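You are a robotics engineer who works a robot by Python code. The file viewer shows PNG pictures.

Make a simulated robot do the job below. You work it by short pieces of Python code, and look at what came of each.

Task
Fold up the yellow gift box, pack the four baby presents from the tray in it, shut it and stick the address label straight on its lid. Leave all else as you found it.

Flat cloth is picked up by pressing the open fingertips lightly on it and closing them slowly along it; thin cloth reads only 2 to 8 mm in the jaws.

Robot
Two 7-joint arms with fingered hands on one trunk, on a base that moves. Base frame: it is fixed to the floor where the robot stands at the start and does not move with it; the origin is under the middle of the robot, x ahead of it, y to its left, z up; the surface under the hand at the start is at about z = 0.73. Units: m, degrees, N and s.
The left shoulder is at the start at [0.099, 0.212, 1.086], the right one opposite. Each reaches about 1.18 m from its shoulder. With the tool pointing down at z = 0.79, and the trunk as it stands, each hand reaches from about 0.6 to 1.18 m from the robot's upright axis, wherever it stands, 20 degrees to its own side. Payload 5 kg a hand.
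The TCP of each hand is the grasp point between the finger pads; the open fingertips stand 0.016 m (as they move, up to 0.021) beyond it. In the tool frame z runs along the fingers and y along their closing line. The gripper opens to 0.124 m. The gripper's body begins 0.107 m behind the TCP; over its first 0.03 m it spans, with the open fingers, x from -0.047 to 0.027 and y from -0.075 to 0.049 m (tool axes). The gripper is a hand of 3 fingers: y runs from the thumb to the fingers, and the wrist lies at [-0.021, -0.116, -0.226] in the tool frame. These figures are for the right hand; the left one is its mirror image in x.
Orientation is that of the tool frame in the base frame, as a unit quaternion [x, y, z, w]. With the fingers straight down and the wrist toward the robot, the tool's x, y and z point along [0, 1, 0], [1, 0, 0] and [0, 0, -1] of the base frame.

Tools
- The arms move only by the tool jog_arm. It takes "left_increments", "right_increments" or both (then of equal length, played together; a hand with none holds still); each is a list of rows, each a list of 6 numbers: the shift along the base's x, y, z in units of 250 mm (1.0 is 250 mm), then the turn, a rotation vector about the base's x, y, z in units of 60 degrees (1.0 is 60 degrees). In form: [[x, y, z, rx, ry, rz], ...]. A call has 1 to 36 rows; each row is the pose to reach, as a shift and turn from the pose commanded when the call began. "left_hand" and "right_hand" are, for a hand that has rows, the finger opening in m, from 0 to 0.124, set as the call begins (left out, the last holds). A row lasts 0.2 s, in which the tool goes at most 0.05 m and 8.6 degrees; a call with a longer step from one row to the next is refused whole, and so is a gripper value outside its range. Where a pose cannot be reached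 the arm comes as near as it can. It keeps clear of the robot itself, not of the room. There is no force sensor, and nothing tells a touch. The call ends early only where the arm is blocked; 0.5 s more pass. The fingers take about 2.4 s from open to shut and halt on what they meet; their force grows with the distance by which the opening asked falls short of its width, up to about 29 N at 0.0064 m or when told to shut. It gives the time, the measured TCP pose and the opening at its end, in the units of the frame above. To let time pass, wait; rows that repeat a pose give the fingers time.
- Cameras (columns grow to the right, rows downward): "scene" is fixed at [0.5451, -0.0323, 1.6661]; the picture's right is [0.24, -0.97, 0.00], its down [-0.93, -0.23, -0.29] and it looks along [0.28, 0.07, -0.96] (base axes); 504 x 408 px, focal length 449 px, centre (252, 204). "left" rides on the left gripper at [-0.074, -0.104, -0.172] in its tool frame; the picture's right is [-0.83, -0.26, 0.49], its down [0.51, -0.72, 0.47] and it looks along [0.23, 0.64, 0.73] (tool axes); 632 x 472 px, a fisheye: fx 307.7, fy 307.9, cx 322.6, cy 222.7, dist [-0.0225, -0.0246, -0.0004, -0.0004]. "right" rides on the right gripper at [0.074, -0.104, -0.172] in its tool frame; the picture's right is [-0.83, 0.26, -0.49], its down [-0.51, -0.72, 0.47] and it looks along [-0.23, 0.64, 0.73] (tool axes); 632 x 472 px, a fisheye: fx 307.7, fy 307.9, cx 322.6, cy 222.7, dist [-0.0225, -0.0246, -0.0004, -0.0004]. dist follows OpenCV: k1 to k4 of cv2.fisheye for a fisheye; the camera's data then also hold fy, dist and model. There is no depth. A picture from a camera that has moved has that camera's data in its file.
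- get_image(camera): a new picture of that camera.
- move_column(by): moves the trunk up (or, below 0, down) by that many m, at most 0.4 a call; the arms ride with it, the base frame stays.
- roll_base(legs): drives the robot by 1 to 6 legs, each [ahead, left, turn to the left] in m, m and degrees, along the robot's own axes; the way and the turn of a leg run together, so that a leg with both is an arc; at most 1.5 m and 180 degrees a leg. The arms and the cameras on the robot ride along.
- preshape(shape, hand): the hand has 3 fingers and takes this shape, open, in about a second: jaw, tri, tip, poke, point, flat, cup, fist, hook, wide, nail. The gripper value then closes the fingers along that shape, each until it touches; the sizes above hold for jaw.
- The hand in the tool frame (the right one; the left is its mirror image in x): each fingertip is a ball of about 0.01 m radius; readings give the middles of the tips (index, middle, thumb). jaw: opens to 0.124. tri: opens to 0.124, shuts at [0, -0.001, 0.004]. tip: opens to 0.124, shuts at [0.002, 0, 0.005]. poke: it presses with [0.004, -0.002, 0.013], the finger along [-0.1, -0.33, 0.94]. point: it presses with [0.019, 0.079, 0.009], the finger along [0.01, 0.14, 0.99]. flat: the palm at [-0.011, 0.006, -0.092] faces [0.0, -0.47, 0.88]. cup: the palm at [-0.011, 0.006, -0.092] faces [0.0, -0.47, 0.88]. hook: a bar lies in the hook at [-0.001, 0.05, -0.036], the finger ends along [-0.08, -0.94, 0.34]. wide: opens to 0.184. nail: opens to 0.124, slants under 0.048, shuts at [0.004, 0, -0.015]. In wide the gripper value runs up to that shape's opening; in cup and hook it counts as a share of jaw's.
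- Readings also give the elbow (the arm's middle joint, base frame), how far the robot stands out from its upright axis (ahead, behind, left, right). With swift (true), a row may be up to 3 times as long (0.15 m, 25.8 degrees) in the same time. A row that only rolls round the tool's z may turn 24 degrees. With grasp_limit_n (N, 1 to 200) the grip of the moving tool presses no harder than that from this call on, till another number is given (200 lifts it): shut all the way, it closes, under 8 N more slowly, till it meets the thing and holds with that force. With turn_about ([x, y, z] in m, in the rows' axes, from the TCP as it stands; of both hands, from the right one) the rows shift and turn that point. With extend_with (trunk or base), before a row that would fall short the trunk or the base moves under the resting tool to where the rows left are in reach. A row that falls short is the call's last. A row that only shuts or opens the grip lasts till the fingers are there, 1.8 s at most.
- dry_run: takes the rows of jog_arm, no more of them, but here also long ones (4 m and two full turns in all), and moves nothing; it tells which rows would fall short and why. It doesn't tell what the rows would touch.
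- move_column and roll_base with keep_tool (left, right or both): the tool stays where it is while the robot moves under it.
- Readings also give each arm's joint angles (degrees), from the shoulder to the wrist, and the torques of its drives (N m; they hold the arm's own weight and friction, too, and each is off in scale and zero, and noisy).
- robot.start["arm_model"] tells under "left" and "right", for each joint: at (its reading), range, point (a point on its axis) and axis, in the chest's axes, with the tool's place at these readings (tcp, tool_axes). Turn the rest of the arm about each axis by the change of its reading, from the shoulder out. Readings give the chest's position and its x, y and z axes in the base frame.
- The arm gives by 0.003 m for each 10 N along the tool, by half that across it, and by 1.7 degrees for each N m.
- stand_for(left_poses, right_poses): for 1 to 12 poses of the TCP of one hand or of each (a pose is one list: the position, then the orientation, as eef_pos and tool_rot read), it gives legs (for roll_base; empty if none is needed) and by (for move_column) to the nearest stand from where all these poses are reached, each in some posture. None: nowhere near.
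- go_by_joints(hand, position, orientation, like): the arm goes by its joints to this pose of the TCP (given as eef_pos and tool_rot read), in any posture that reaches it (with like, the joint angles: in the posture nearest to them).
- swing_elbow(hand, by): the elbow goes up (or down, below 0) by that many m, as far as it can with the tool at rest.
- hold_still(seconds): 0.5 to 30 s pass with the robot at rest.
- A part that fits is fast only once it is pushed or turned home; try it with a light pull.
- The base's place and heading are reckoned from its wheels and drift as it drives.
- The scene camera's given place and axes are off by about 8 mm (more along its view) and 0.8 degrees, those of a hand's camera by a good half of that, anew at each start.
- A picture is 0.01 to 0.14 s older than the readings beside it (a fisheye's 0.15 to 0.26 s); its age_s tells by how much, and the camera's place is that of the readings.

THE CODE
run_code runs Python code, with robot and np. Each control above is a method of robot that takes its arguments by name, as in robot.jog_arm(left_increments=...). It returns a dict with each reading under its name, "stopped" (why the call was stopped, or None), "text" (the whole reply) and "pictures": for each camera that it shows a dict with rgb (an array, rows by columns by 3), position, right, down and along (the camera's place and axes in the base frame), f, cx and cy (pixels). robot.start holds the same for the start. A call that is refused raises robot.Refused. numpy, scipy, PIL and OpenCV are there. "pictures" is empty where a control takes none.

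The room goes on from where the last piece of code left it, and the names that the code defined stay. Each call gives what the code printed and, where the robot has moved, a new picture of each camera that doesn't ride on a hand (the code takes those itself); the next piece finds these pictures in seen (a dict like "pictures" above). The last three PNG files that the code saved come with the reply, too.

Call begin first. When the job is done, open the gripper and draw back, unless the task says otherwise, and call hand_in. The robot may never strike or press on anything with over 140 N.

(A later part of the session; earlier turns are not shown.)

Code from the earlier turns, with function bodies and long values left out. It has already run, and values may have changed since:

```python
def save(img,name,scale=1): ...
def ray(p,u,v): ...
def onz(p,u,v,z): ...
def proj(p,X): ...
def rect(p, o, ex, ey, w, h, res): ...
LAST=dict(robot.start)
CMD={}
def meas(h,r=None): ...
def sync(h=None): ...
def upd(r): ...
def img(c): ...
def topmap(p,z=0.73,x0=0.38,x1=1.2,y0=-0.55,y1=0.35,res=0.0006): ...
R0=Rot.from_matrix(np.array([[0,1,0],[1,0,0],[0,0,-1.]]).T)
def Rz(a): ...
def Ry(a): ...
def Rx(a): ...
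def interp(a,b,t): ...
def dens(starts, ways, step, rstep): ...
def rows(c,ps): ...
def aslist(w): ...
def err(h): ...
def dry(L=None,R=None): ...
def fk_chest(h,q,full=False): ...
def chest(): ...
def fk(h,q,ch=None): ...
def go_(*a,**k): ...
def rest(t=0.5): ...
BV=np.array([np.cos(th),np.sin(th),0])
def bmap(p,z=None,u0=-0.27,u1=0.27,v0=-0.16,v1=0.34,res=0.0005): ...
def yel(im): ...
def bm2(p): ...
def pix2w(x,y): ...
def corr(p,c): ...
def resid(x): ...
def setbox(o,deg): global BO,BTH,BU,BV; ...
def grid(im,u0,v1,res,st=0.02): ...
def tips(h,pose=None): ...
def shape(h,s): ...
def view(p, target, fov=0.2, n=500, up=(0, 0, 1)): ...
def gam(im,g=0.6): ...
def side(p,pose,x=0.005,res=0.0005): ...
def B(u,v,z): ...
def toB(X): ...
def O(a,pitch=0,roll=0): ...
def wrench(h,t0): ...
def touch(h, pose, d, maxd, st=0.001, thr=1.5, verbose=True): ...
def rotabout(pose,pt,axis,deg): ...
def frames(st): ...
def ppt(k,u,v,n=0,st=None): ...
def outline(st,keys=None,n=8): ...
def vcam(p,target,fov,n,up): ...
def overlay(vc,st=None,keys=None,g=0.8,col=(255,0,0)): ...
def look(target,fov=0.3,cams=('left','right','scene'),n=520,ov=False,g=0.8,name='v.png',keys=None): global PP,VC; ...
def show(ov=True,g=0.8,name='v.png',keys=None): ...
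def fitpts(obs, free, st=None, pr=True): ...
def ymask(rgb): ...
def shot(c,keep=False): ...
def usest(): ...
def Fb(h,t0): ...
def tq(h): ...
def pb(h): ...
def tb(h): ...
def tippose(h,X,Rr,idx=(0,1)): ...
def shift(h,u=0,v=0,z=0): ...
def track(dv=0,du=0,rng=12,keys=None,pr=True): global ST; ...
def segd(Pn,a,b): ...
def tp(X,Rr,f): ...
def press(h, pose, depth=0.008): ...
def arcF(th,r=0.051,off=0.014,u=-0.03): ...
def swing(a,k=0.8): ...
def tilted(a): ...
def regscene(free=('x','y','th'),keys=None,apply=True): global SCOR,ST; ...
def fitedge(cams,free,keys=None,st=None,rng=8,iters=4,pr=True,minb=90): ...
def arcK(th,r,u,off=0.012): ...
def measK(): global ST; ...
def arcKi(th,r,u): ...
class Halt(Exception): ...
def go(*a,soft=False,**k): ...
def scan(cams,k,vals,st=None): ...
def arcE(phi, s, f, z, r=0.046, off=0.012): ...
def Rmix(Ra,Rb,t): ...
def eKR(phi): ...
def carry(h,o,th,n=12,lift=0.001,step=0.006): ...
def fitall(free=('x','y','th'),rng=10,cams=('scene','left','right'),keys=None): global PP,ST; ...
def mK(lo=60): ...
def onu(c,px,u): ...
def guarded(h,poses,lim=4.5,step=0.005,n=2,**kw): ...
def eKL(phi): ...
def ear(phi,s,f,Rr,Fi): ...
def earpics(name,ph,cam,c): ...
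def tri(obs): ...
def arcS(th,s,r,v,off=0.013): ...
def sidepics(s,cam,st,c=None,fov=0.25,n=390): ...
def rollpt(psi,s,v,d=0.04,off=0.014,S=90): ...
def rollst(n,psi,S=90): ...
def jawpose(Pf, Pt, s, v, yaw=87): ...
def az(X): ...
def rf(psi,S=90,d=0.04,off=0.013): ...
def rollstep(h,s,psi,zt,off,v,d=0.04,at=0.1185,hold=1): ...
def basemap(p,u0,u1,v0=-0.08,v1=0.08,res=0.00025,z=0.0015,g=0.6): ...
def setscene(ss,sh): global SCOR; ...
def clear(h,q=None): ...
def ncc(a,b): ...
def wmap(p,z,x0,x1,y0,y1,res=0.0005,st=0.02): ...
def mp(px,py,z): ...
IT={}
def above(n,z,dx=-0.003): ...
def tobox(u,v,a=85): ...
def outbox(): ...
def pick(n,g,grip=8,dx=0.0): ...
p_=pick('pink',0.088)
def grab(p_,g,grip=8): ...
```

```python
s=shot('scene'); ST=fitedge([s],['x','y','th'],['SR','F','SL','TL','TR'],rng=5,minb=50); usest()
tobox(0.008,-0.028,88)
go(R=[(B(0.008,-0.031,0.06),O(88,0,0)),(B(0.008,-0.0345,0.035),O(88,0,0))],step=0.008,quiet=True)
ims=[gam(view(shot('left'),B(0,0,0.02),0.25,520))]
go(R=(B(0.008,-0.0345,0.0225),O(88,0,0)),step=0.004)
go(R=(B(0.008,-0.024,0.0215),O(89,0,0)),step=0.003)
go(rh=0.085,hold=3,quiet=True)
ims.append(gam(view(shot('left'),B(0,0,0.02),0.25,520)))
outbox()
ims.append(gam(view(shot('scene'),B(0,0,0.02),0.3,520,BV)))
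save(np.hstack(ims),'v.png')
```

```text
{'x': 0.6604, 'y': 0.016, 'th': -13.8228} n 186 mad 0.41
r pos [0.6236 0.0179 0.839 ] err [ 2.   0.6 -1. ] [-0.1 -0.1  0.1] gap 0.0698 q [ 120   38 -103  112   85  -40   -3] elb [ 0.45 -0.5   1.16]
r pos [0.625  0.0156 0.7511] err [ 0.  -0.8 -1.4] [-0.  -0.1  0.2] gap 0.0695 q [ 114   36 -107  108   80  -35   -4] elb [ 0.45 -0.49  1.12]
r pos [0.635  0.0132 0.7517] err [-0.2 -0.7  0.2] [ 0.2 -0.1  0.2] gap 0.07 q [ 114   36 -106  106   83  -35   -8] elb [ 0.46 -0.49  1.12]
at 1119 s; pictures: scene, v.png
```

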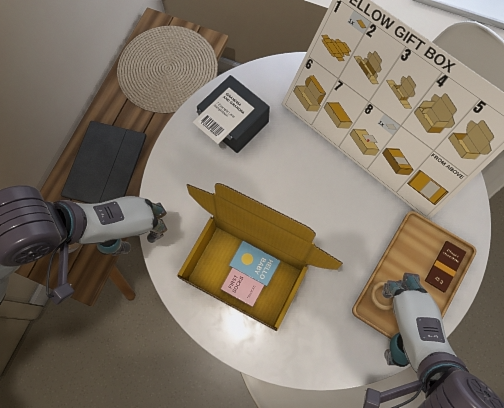

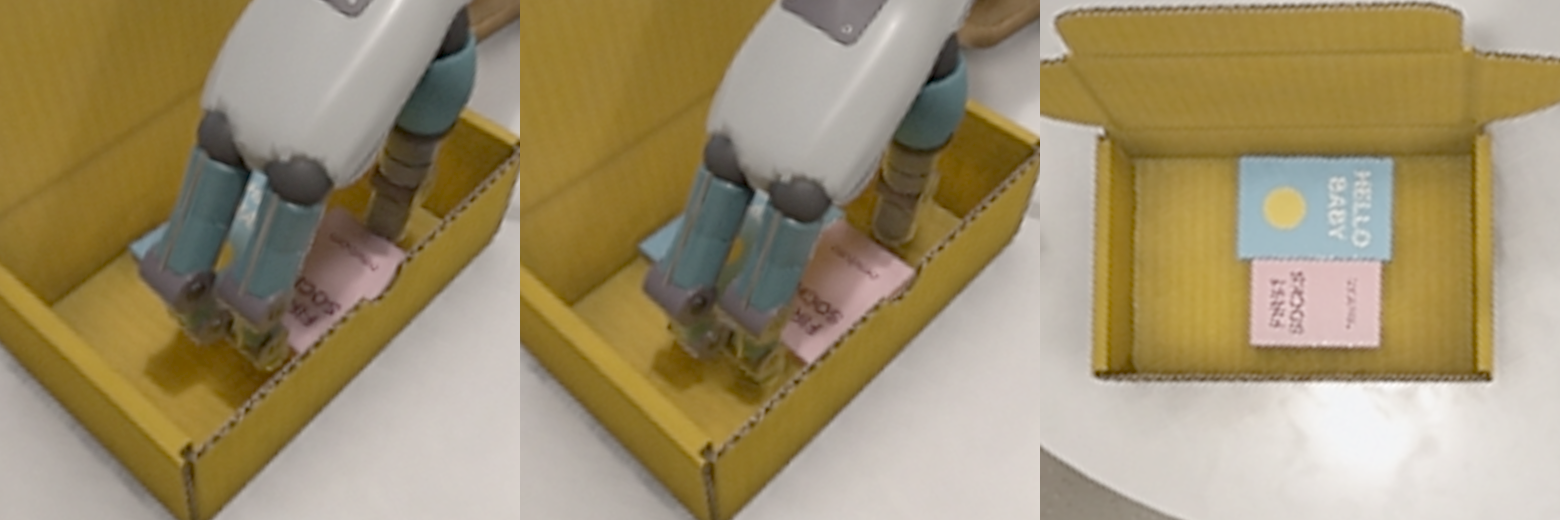

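```python
p_=pick('choc',0.106,dx=-0.003)
p_=(p_[0]+p_[1].apply([0.003,0,0]),p_[1])
go(R=(p_[0]+[0,0,0.004],p_[1]),step=0.005); print(tips('right'))
look(np.r_[IT['choc']['c'][:2],0.75],[0.2,0.25],cams=('right','scene'),n=600)
```

```text
r pos [ 0.7755 -0.3866  0.7648] err [ 1.  -1.1 -0.2] [-0.1 -0.1  0.1] gap 0.1072 q [ 110   58 -100  100   42  -58   77] elb [ 0.32 -0.62  1.13]
('board', 0.102)
r pos [ 0.7766 -0.384   0.7615] err [ 1.1 -1.3 -1.5] [-0.1 -0.1  0.1] gap 0.1072 q [ 110   58 -100  100   42  -58   77] elb [ 0.32 -0.62  1.13]
[[ 0.838  -0.3956  0.7571]
 [ 0.8307 -0.419   0.7575]
 [ 0.716  -0.364   0.7565]]
at 1123 s; pictures: scene, v.png
```

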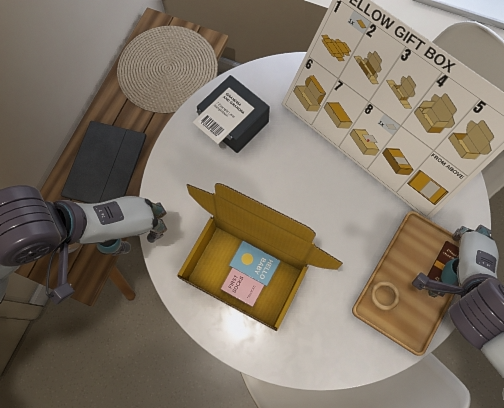

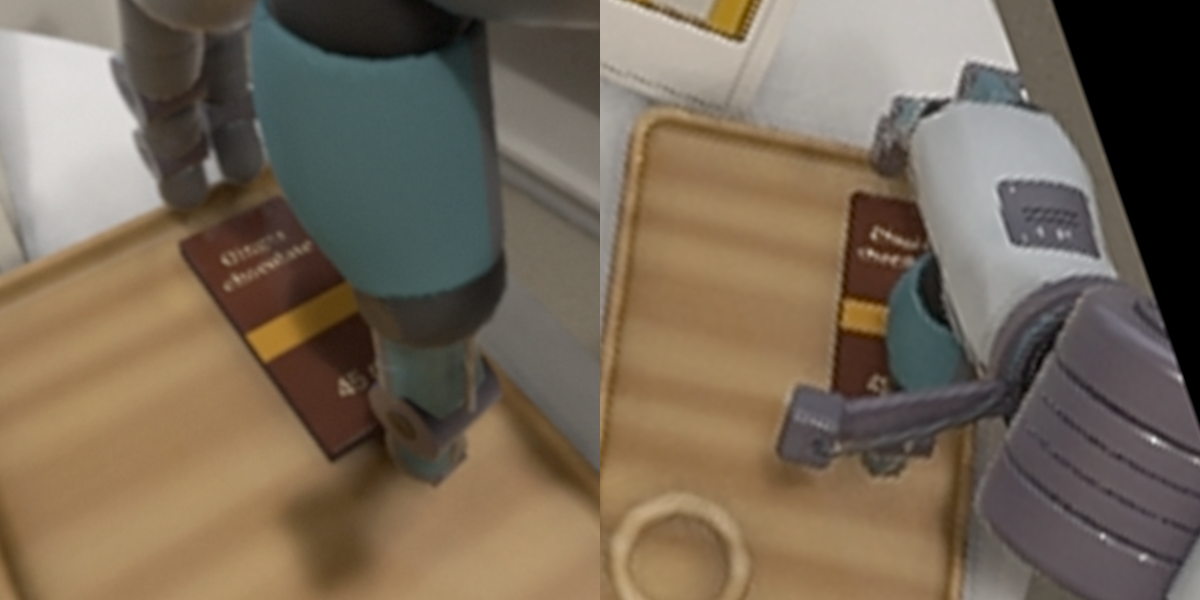

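```python
import inspect
p_=(p_[0]+p_[1].apply([0,-0.0025,0]),p_[1])
go(R=(p_[0]+[0,0,0.002],p_[1]),rh=0.103,hold=3)
print(tips('right'))
look(np.array([0.7774,-0.3865,0.743]),[0.35,0.25],cams=('right','scene'),n=700)
```

```text
r pos [ 0.7733 -0.3811  0.7609] err [ 0.2  0.8 -0.1] [-0.1 -0.1  0.1] gap 0.1055 q [ 110   58 -100  100   41  -58   78] elb [ 0.31 -0.61  1.13]
[[ 0.8327 -0.3933  0.7566]
 [ 0.8265 -0.416   0.7571]
 [ 0.7146 -0.3604  0.756 ]]
at 1124 s; pictures: scene, v.png
```

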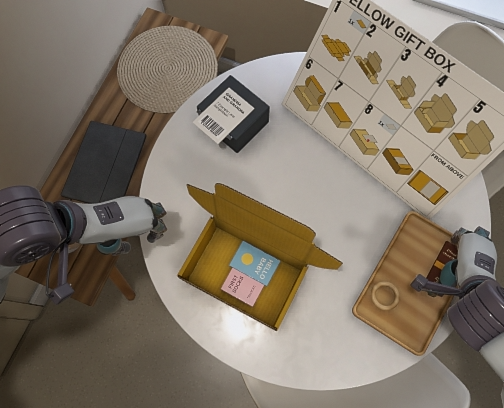

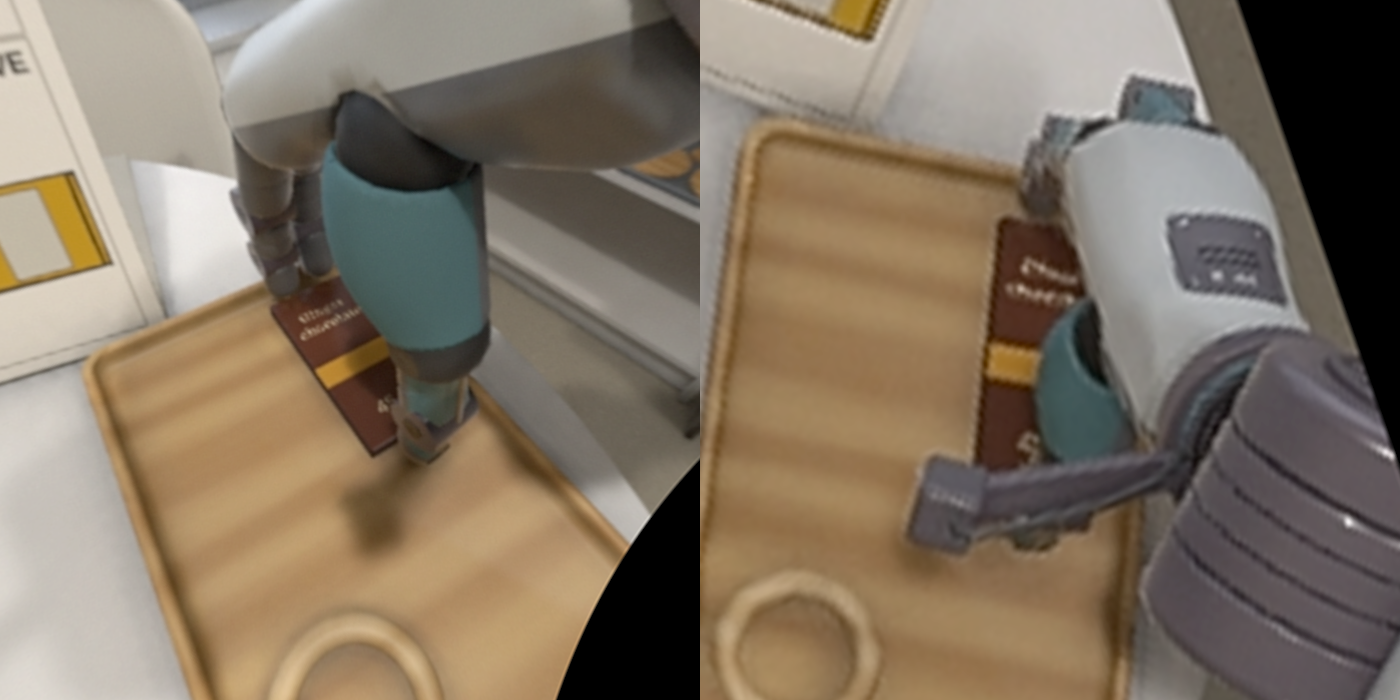

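```python
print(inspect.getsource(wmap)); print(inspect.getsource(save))
import cv2
ims=[]
for c in ['right','scene']:
    im=wmap(PP[c],0.7415,0.68,0.88,-0.48,-0.28)
    print(type(im), getattr(im,'shape',None))
    ims.append(im)
```

```text
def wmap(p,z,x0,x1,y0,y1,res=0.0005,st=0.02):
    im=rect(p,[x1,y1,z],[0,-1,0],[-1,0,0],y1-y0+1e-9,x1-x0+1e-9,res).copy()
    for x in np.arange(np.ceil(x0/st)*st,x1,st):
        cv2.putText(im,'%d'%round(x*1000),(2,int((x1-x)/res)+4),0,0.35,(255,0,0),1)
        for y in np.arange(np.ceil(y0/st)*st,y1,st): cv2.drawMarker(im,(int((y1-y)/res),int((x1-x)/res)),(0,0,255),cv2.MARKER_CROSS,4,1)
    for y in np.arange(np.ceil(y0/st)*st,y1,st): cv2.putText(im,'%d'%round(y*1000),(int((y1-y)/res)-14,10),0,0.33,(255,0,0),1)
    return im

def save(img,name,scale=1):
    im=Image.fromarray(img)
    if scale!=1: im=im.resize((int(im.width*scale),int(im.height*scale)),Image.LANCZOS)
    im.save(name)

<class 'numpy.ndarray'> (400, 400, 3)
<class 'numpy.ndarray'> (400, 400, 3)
at 1124 s; pictures: none, as the robot has not moved
```

```python
def wm2(cams,z,x0,x1,y0,y1,res=0.0003,h=None,name='v.png'):
    ims=[]
    for c in cams:
        im=wmap(PP[c],z,x0,x1,y0,y1,res)
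        if h:
            for t in tips(h): cv2.circle(im,(int((y1-t[1])/res),int((x1-t[0])/res)),int(0.01/res),(0,255,0),1)
        ims.append(im)
    save(np.hstack(ims),name)
wm2(['right','scene'],0.7415,0.68,0.88,-0.48,-0.28,h='right')
```

```text
at 1124 s; pictures: v.png
```

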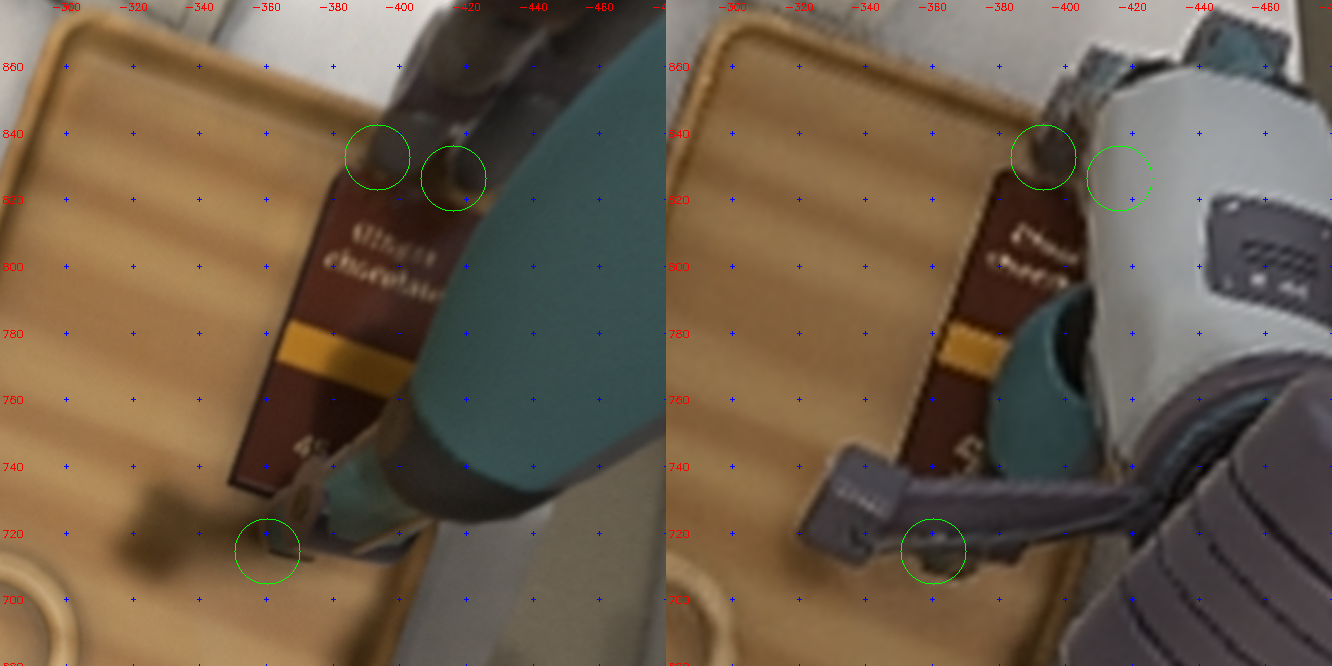

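```python
p_=(p_[0]+p_[1].apply([0,0.0008,0]),p_[1])
grab(p_,0.078)
look(np.array([0.7774,-0.3865,0.76]),[0.35,0.25],cams=('right','scene'),n=700)
```

```text
touch 0.0015 [0.755  0.7555 0.7534]
r pos [ 0.7745 -0.3822  0.7591] err [ 0.6 -0.   0.6] [-0.  -0.   0.2] gap 0.078 q [ 111   58 -101  100   42  -58   78] elb [ 0.32 -0.61  1.13]
[[0.0097, 0.047, 0.0058], [-0.0156, 0.0502, 0.0053], [0.0003, -0.0495, 0.004]]
r pos [ 0.7745 -0.3818  0.7795] err [0.6 0.4 1. ] [-0.1 -0.1 -0. ] gap 0.0789 q [ 112   58 -100  101   43  -59   77] elb [ 0.32 -0.62  1.14]
at 1130 s; pictures: scene, v.png
```

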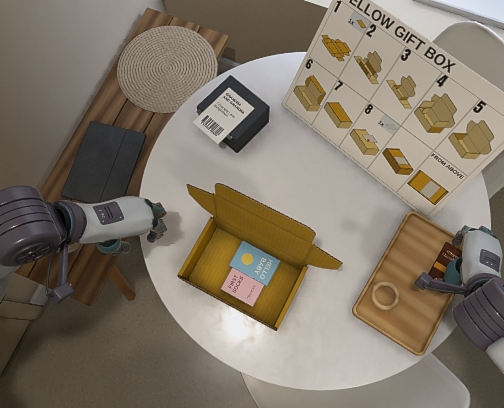

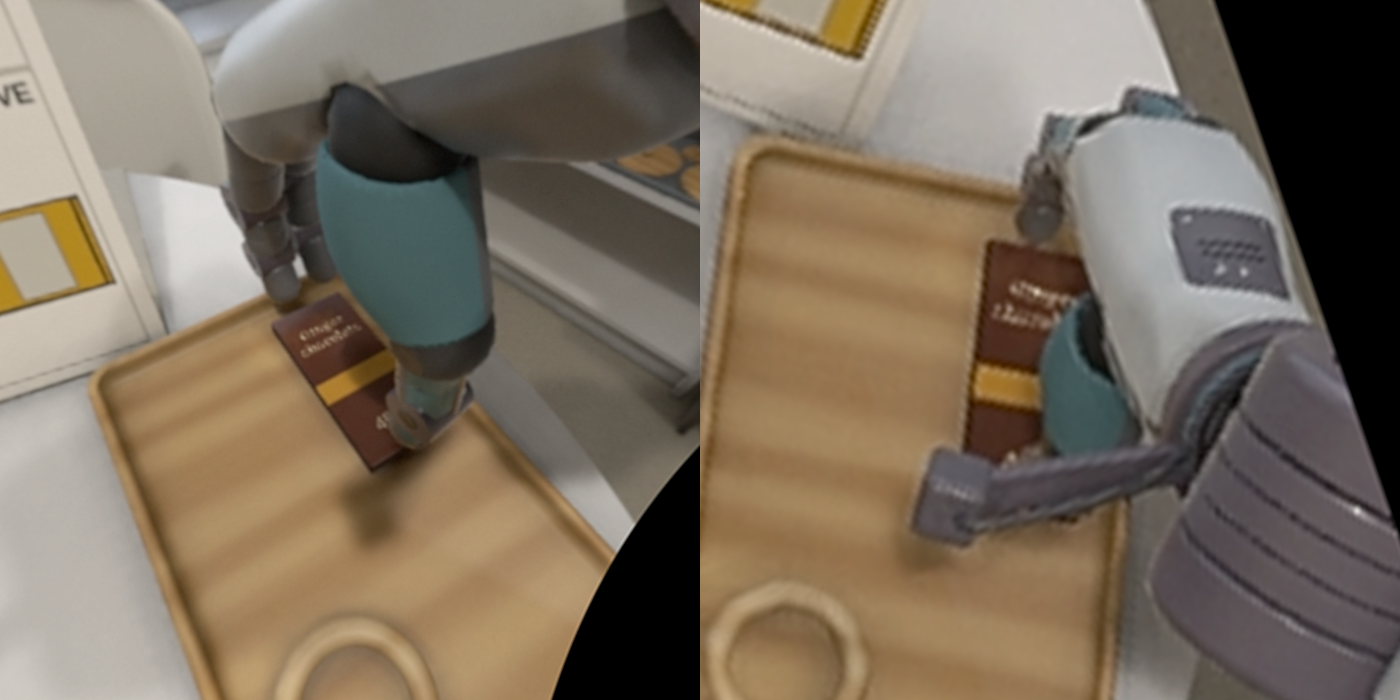

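```python
go(rh=0.104,hold=4,quiet=True)
go(R=(p_[0]+[0,0,0.002],p_[1]),step=0.006)
print(tips('right'))
s=touch('right',(p_[0]+[0,0,0.001],p_[1]),[0,0,-1],0.010,0.001,1.6)
print(s,tips('right'),meas('right')[0])
look(np.array([0.7774,-0.3865,0.743]),[0.35,0.25],cams=('right','scene'),n=700)
```

```text
r pos [ 0.7729 -0.3831  0.7602] err [-1.  -0.9 -0.8] [-0.1 -0.1 -0. ] gap 0.1063 q [ 110   58 -100  100   41  -58   78] elb [ 0.32 -0.61  1.12]
[[ 0.8338 -0.3948  0.7559]
 [ 0.8271 -0.4172  0.7564]
 [ 0.713  -0.3628  0.7545]]
0.0010 lag 0.8 F [0.3 0.2 0.9] df 0.0 [360.2 207.1  29.8]
0.0020 lag 1.3 F [2.2 0.1 1.9] df 1.0 [359.2 207.   29.3]
0.0030 lag 2.4 F [ 1.6 -0.5  1.7] df 0.9 [359.1 206.6  29.4]
0.003 [[ 0.8367 -0.3946  0.756 ]
 [ 0.8296 -0.416   0.756 ]
 [ 0.7153 -0.3619  0.7533]] [ 0.7752 -0.3821  0.7594]
at 1134 s; pictures: scene, v.png
```

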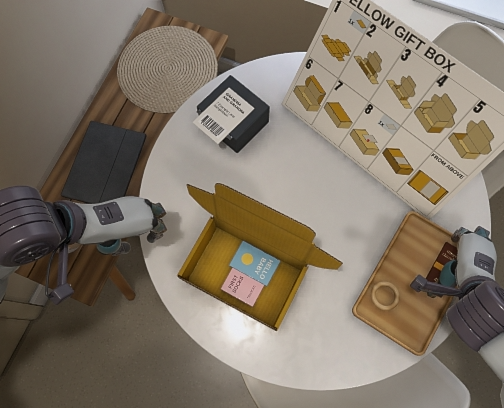

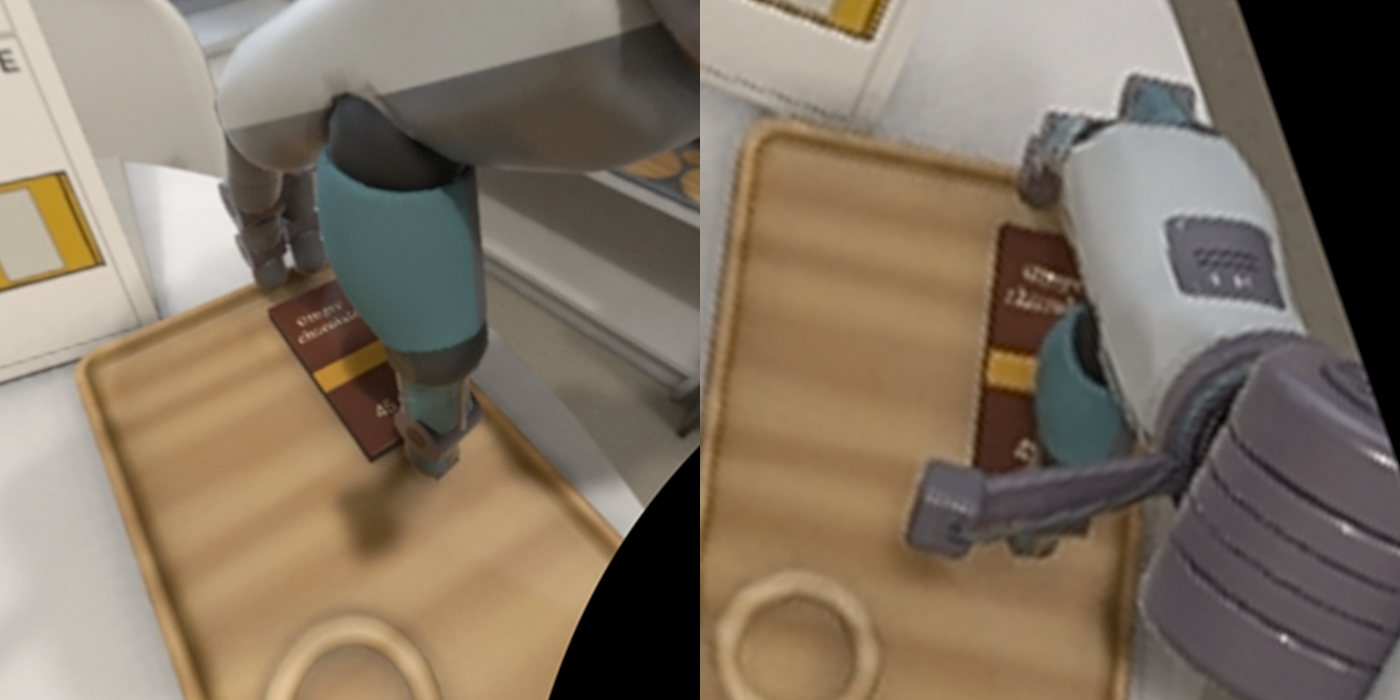

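```python
go(R=(p_[0]+[0,0,0.003],p_[1]),quiet=True)
p_=(p_[0]+p_[1].apply([0,-0.005,0]),p_[1])
go(R=(p_[0]+[0,0,0.003],p_[1]),quiet=True)
s=touch('right',(p_[0]+[0,0,0.001],p_[1]),[0,0,-1],0.010,0.001,1.8)
print(s,tips('right'),meas('right')[0])
look(np.array([0.7774,-0.3865,0.743]),[0.35,0.25],cams=('right','scene'),n=700)
wm2(['right','scene'],0.7415,0.68,0.88,-0.48,-0.28,h='right',name='w.png')
```

```text
0.0010 lag -1.0 F [-2.9  1.   0.9] df 0.0 [359.  201.3  27.9]
0.0020 lag -0.6 F [-1.2  1.4  0.7] df 0.0 [359.5 200.2  27.3]
0.0030 lag -0.8 F [ 1.5  0.8 -1.5] df 0.0 [358.7 201.   26.1]
0.0040 lag -0.6 F [0.3 0.9 0.2] df 0.0 [359.1 200.6  25.3]
0.0050 lag 0.5 F [-0.8  0.2  1.8] df 0.0 [358.7 202.1  25.4]
0.0060 lag -1.3 F [ 0.8  1.4 -0.6] df 1.6 [358.8 201.2  22.6]
0.0070 lag -0.3 F [-3.6 -0.   3.6] df 0.9 [359.1 201.5  22.6]
0.0080 lag 0.2 F [0.7 1.6 1. ] df 0.9 [359.2 201.5  22.1]
0.0090 lag 0.8 F [-1.7 -0.3  2.5] df 4.6 [358.4 201.6  21.7]
0.0100 lag 1.5 F [ 0.3 -0.4  5.3] df 2.3 [358.3 202.   21.4]
None [[ 0.8309 -0.3915  0.748 ]
 [ 0.8224 -0.4152  0.748 ]
 [ 0.7106 -0.3598  0.7461]] [ 0.7709 -0.3802  0.7514]
at 1141 s; pictures: scene, v.png, w.png
```

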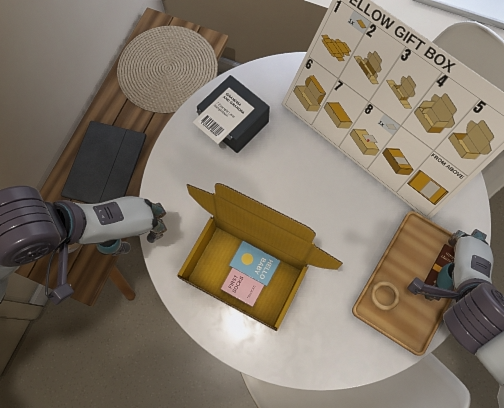

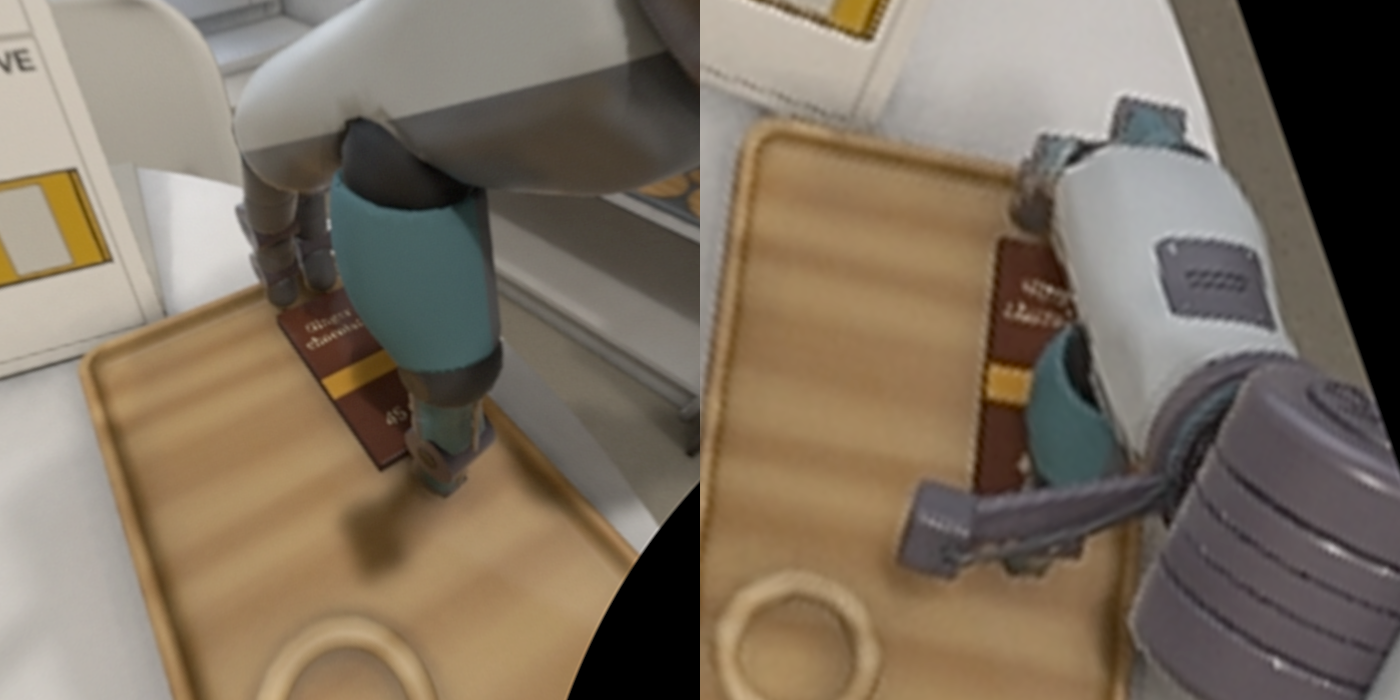

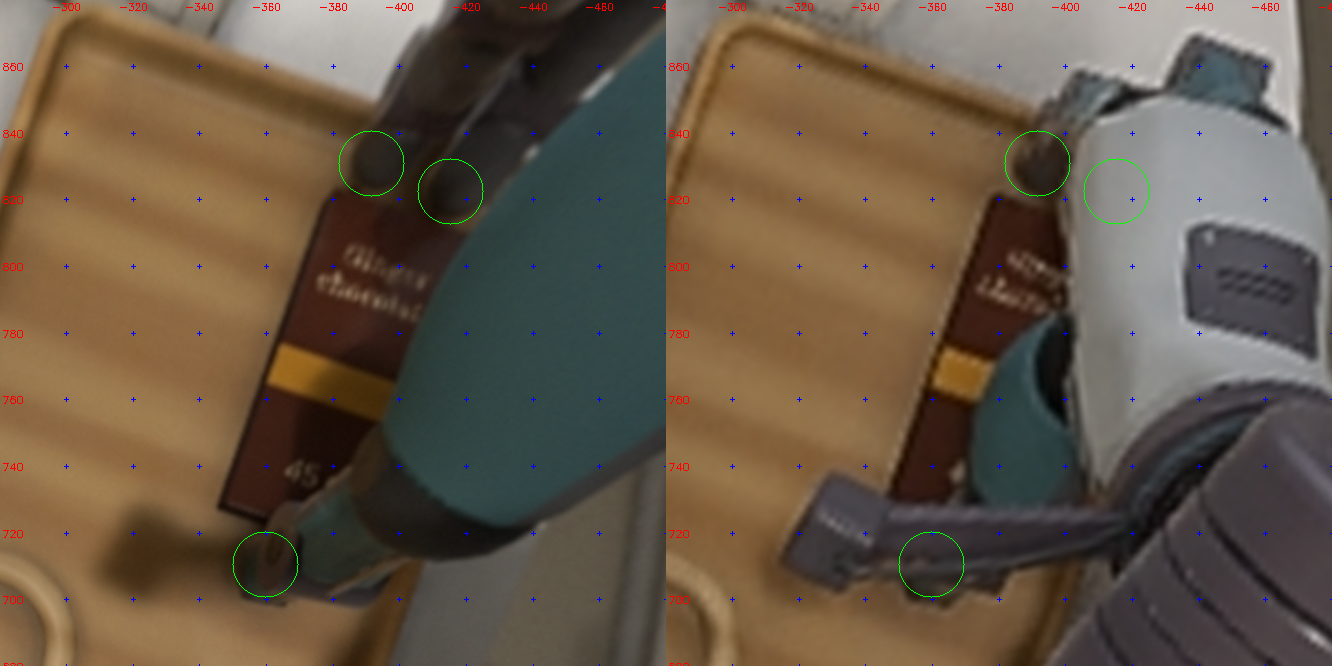

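```python
go(R=shift('right',z=0.002),quiet=True)
go(rh=0.078,grasp_limit_n=8,hold=5); print(LAST['right_fingertips'])
go(R=shift('right',z=0.02),step=0.004)
look(np.array([0.7774,-0.3865,0.76]),[0.35,0.25],cams=('right','scene'),n=700)
```

```text
r pos [ 0.7705 -0.3814  0.7516] err [ 1.3 -0.9 -0.3] [-0.  -0.   0.2] gap 0.0982 q [ 110   58 -101  100   41  -58   79] elb [ 0.32 -0.61  1.13]
[[0.009, 0.0554, 0.005], [-0.0161, 0.0566, 0.0049], [-0.0002, -0.0591, 0.0039]]
r pos [ 0.7697 -0.3808  0.77  ] err [ 0.5 -0.3 -1.9] [-0.1 -0.2  0.2] gap 0.0763 q [ 111   58 -100  102   42  -59   77] elb [ 0.31 -0.62  1.13]
at 1145 s; pictures: scene, v.png
```

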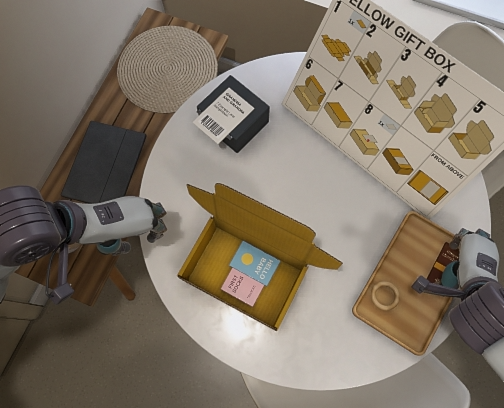

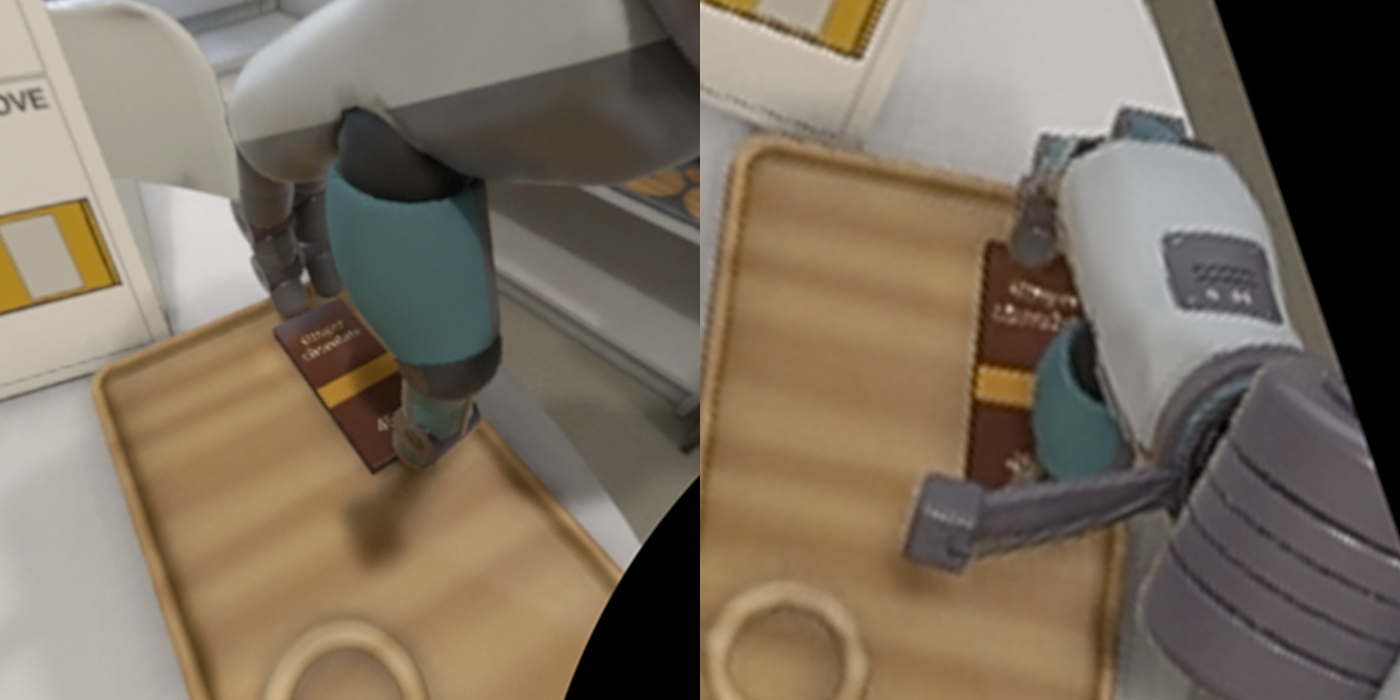

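```python
go(R=shift('right',z=0.04),step=0.01,rh=0.106,quiet=True)
go(R=(CMD['right'][0]+[0.02,-0.035,0.02],CMD['right'][1]),step=0.015)
look(np.array([0.7774,-0.3865,0.743]),[0.35,0.25],cams=('right','scene'),n=700)
wm2(['right','scene'],0.7415,0.64,0.88,-0.48,-0.24,res=0.00035,name='w.png')
```

```text
r pos [ 0.7903 -0.4157  0.831 ] err [ 1.1 -0.2 -0.9] [-0.  -0.   0.2] gap 0.1054 q [116  60 -99  99  49 -59  70] elb [ 0.31 -0.62  1.16]
at 1147 s; pictures: scene, v.png, w.png
```

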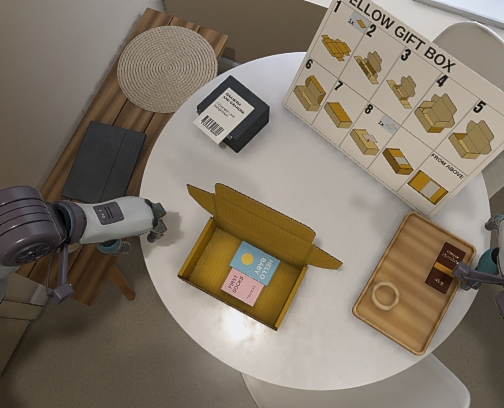

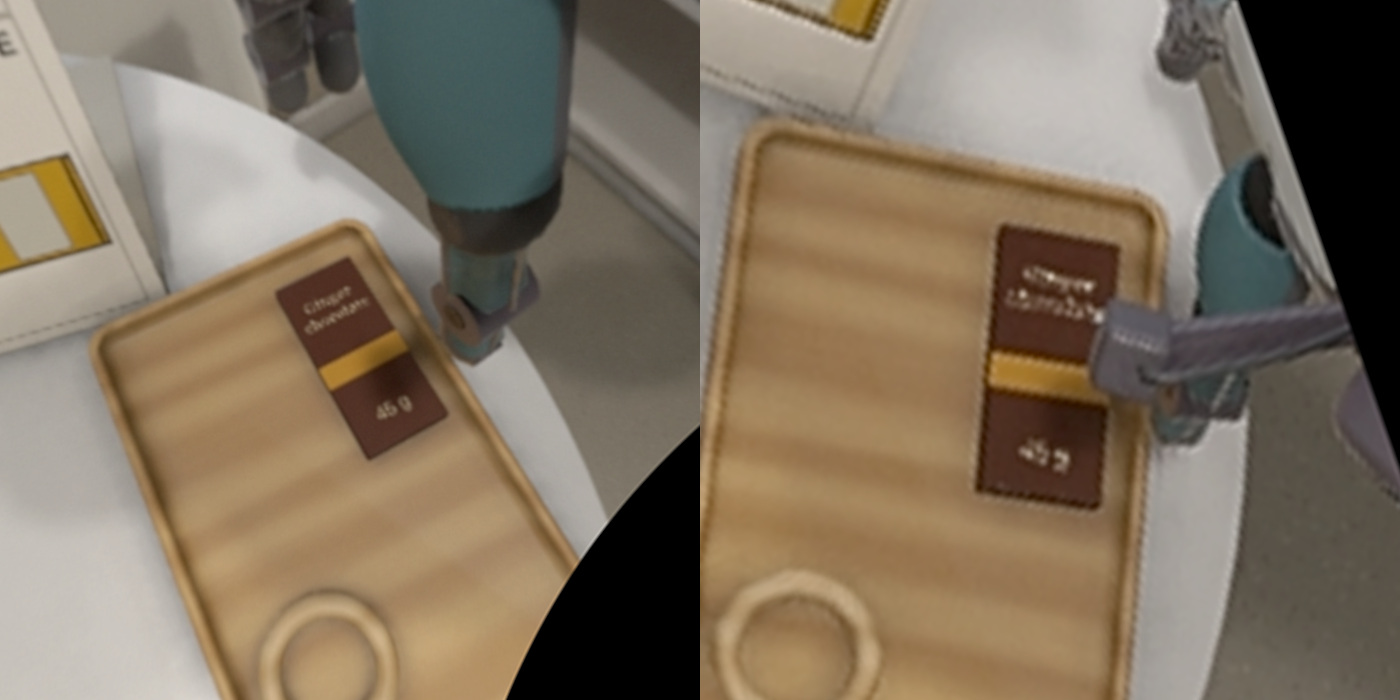

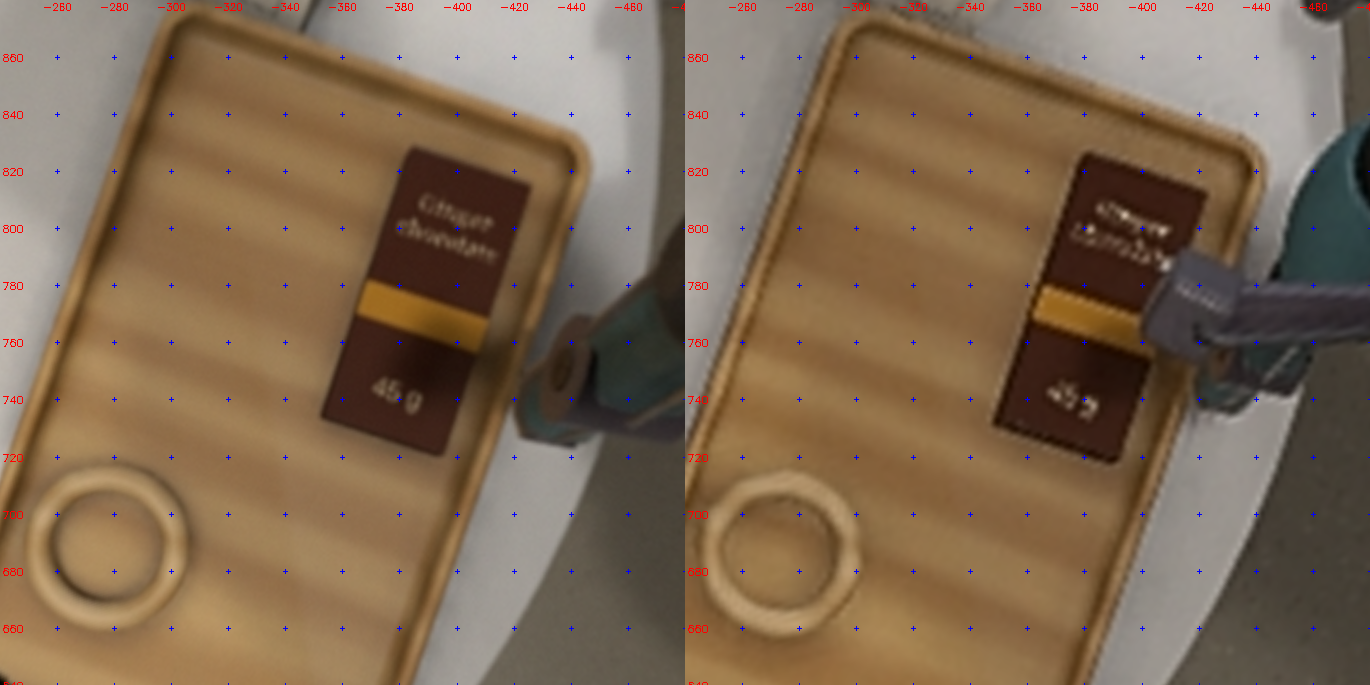

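```python
q_=(p_[0]+p_[1].apply([0,0.001,0]),p_[1])
go(R=(q_[0]+[0,0,0.03],q_[1]),step=0.015,rh=0.104,quiet=True)
go(R=(q_[0]+[0,0,0.001],q_[1]),step=0.006)
go(R=(q_[0]+[0,0,-0.0075],q_[1]),step=0.002)
print(tips('right'))
go(rh=0.085,grasp_limit_n=6,hold=5); print(LAST['right_fingertips'])
go(R=(CMD['right'][0]+q_[1].apply([0,-0.012,0]),q_[1]),step=0.003)
go(R=(CMD['right'][0]+q_[1].apply([0.04,0,0]),q_[1]),step=0.004)
print(tips('right'))
look(np.array([0.77,-0.35,0.743]),[0.35,0.25],cams=('right','scene'),n=700)
```

```text
r pos [ 0.7712 -0.3812  0.7579] err [ 1.1 -0.3 -2. ] [-0.1 -0.2  0.1] gap 0.1036 q [ 110   58 -100  101   41  -58   78] elb [ 0.32 -0.61  1.13]
r pos [ 0.7709 -0.3807  0.7525] err [0.8 0.2 1.1] [-0.2 -0.1  0.1] gap 0.1032 q [ 109   58 -100  100   40  -58   78] elb [ 0.32 -0.62  1.12]
[[ 0.8316 -0.392   0.7486]
 [ 0.8236 -0.4158  0.7485]
 [ 0.7116 -0.361   0.7472]]
r pos [ 0.771  -0.3808  0.7521] err [0.9 0.1 0.7] [-0.1 -0.1  0.1] gap 0.0934 q [ 109   58 -100  100   40  -58   78] elb [ 0.32 -0.62  1.12]
[[0.0086, 0.0549, 0.0051], [-0.0165, 0.0567, 0.0051], [-0.0006, -0.0604, 0.0035]]
r pos [ 0.7605 -0.3771  0.7509] err [ 1.7 -0.1 -0.4] [-0.1 -0.1  0.2] gap 0.0934 q [ 110   58 -102  102   40  -58   80] elb [ 0.31 -0.62  1.13]
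r pos [ 0.7724 -0.3401  0.7519] err [ 0.6 -1.   0.6] [-0.1 -0.1  0.2] gap 0.0932 q [ 110   54 -101  102   39  -60   82] elb [ 0.34 -0.6   1.12]
[[ 0.8272 -0.3489  0.7489]
 [ 0.8209 -0.3739  0.7477]
 [ 0.7151 -0.3213  0.7474]]
at 1156 s; pictures: scene, v.png
```

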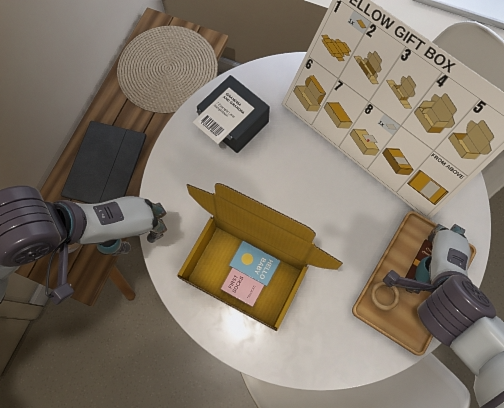

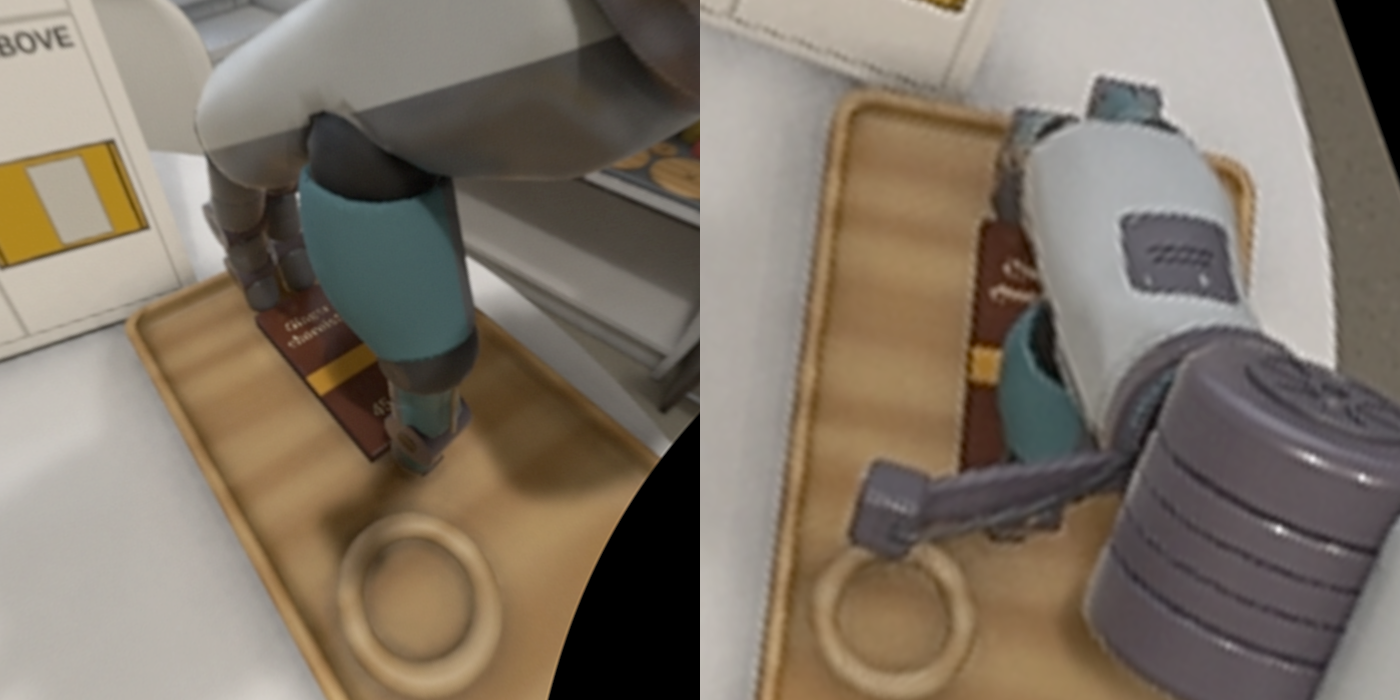

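```python
go(rh=0.11,hold=3,quiet=True)
go(R=shift('right',z=0.06),step=0.012,quiet=True)
tgt=(np.array([0.772,-0.345,0.83]),Rz(71)*R0)
print(dry(R=tgt))
go(R=tgt,step=0.015,rstep=5)
shape('right','nail'); go(rh=0.048,hold=4); print(LAST['right_fingertips'], clear('right'))
look(np.array([0.77,-0.345,0.76]),[0.35,0.25],cams=('right','scene'),n=700)
wm2(['right','scene'],0.7415,0.64,0.88,-0.48,-0.24,res=0.00035,name='w.png',h='right')
```

```text
every row is in reach
right fingertips at the last pose, as now bent (base frame): [[0.786, -0.282, 0.824], [0.808, -0.29, 0.824], [0.751, -0.408, 0.825]]
r pos [ 0.7725 -0.3453  0.8294] err [ 0.5 -0.3 -0.6] [ 0.1 -0.2  0.4] gap 0.1095 q [111  55 -92  80 118 -57 -61] elb [ 0.34 -0.6   1.14]
r pos [ 0.7722 -0.3455  0.8292] err [ 0.2 -0.5 -0.8] [ 0.1 -0.1  0.1] gap 0.0484 q [112  55 -92  80 118 -57 -61] elb [ 0.34 -0.6   1.14]
[[0.003, 0.0336, -0.0152], [-0.0133, -0.0036, -0.057], [0.0028, -0.0342, -0.0158]] ('board', 0.117)
at 1167 s; pictures: scene, v.png, w.png
```

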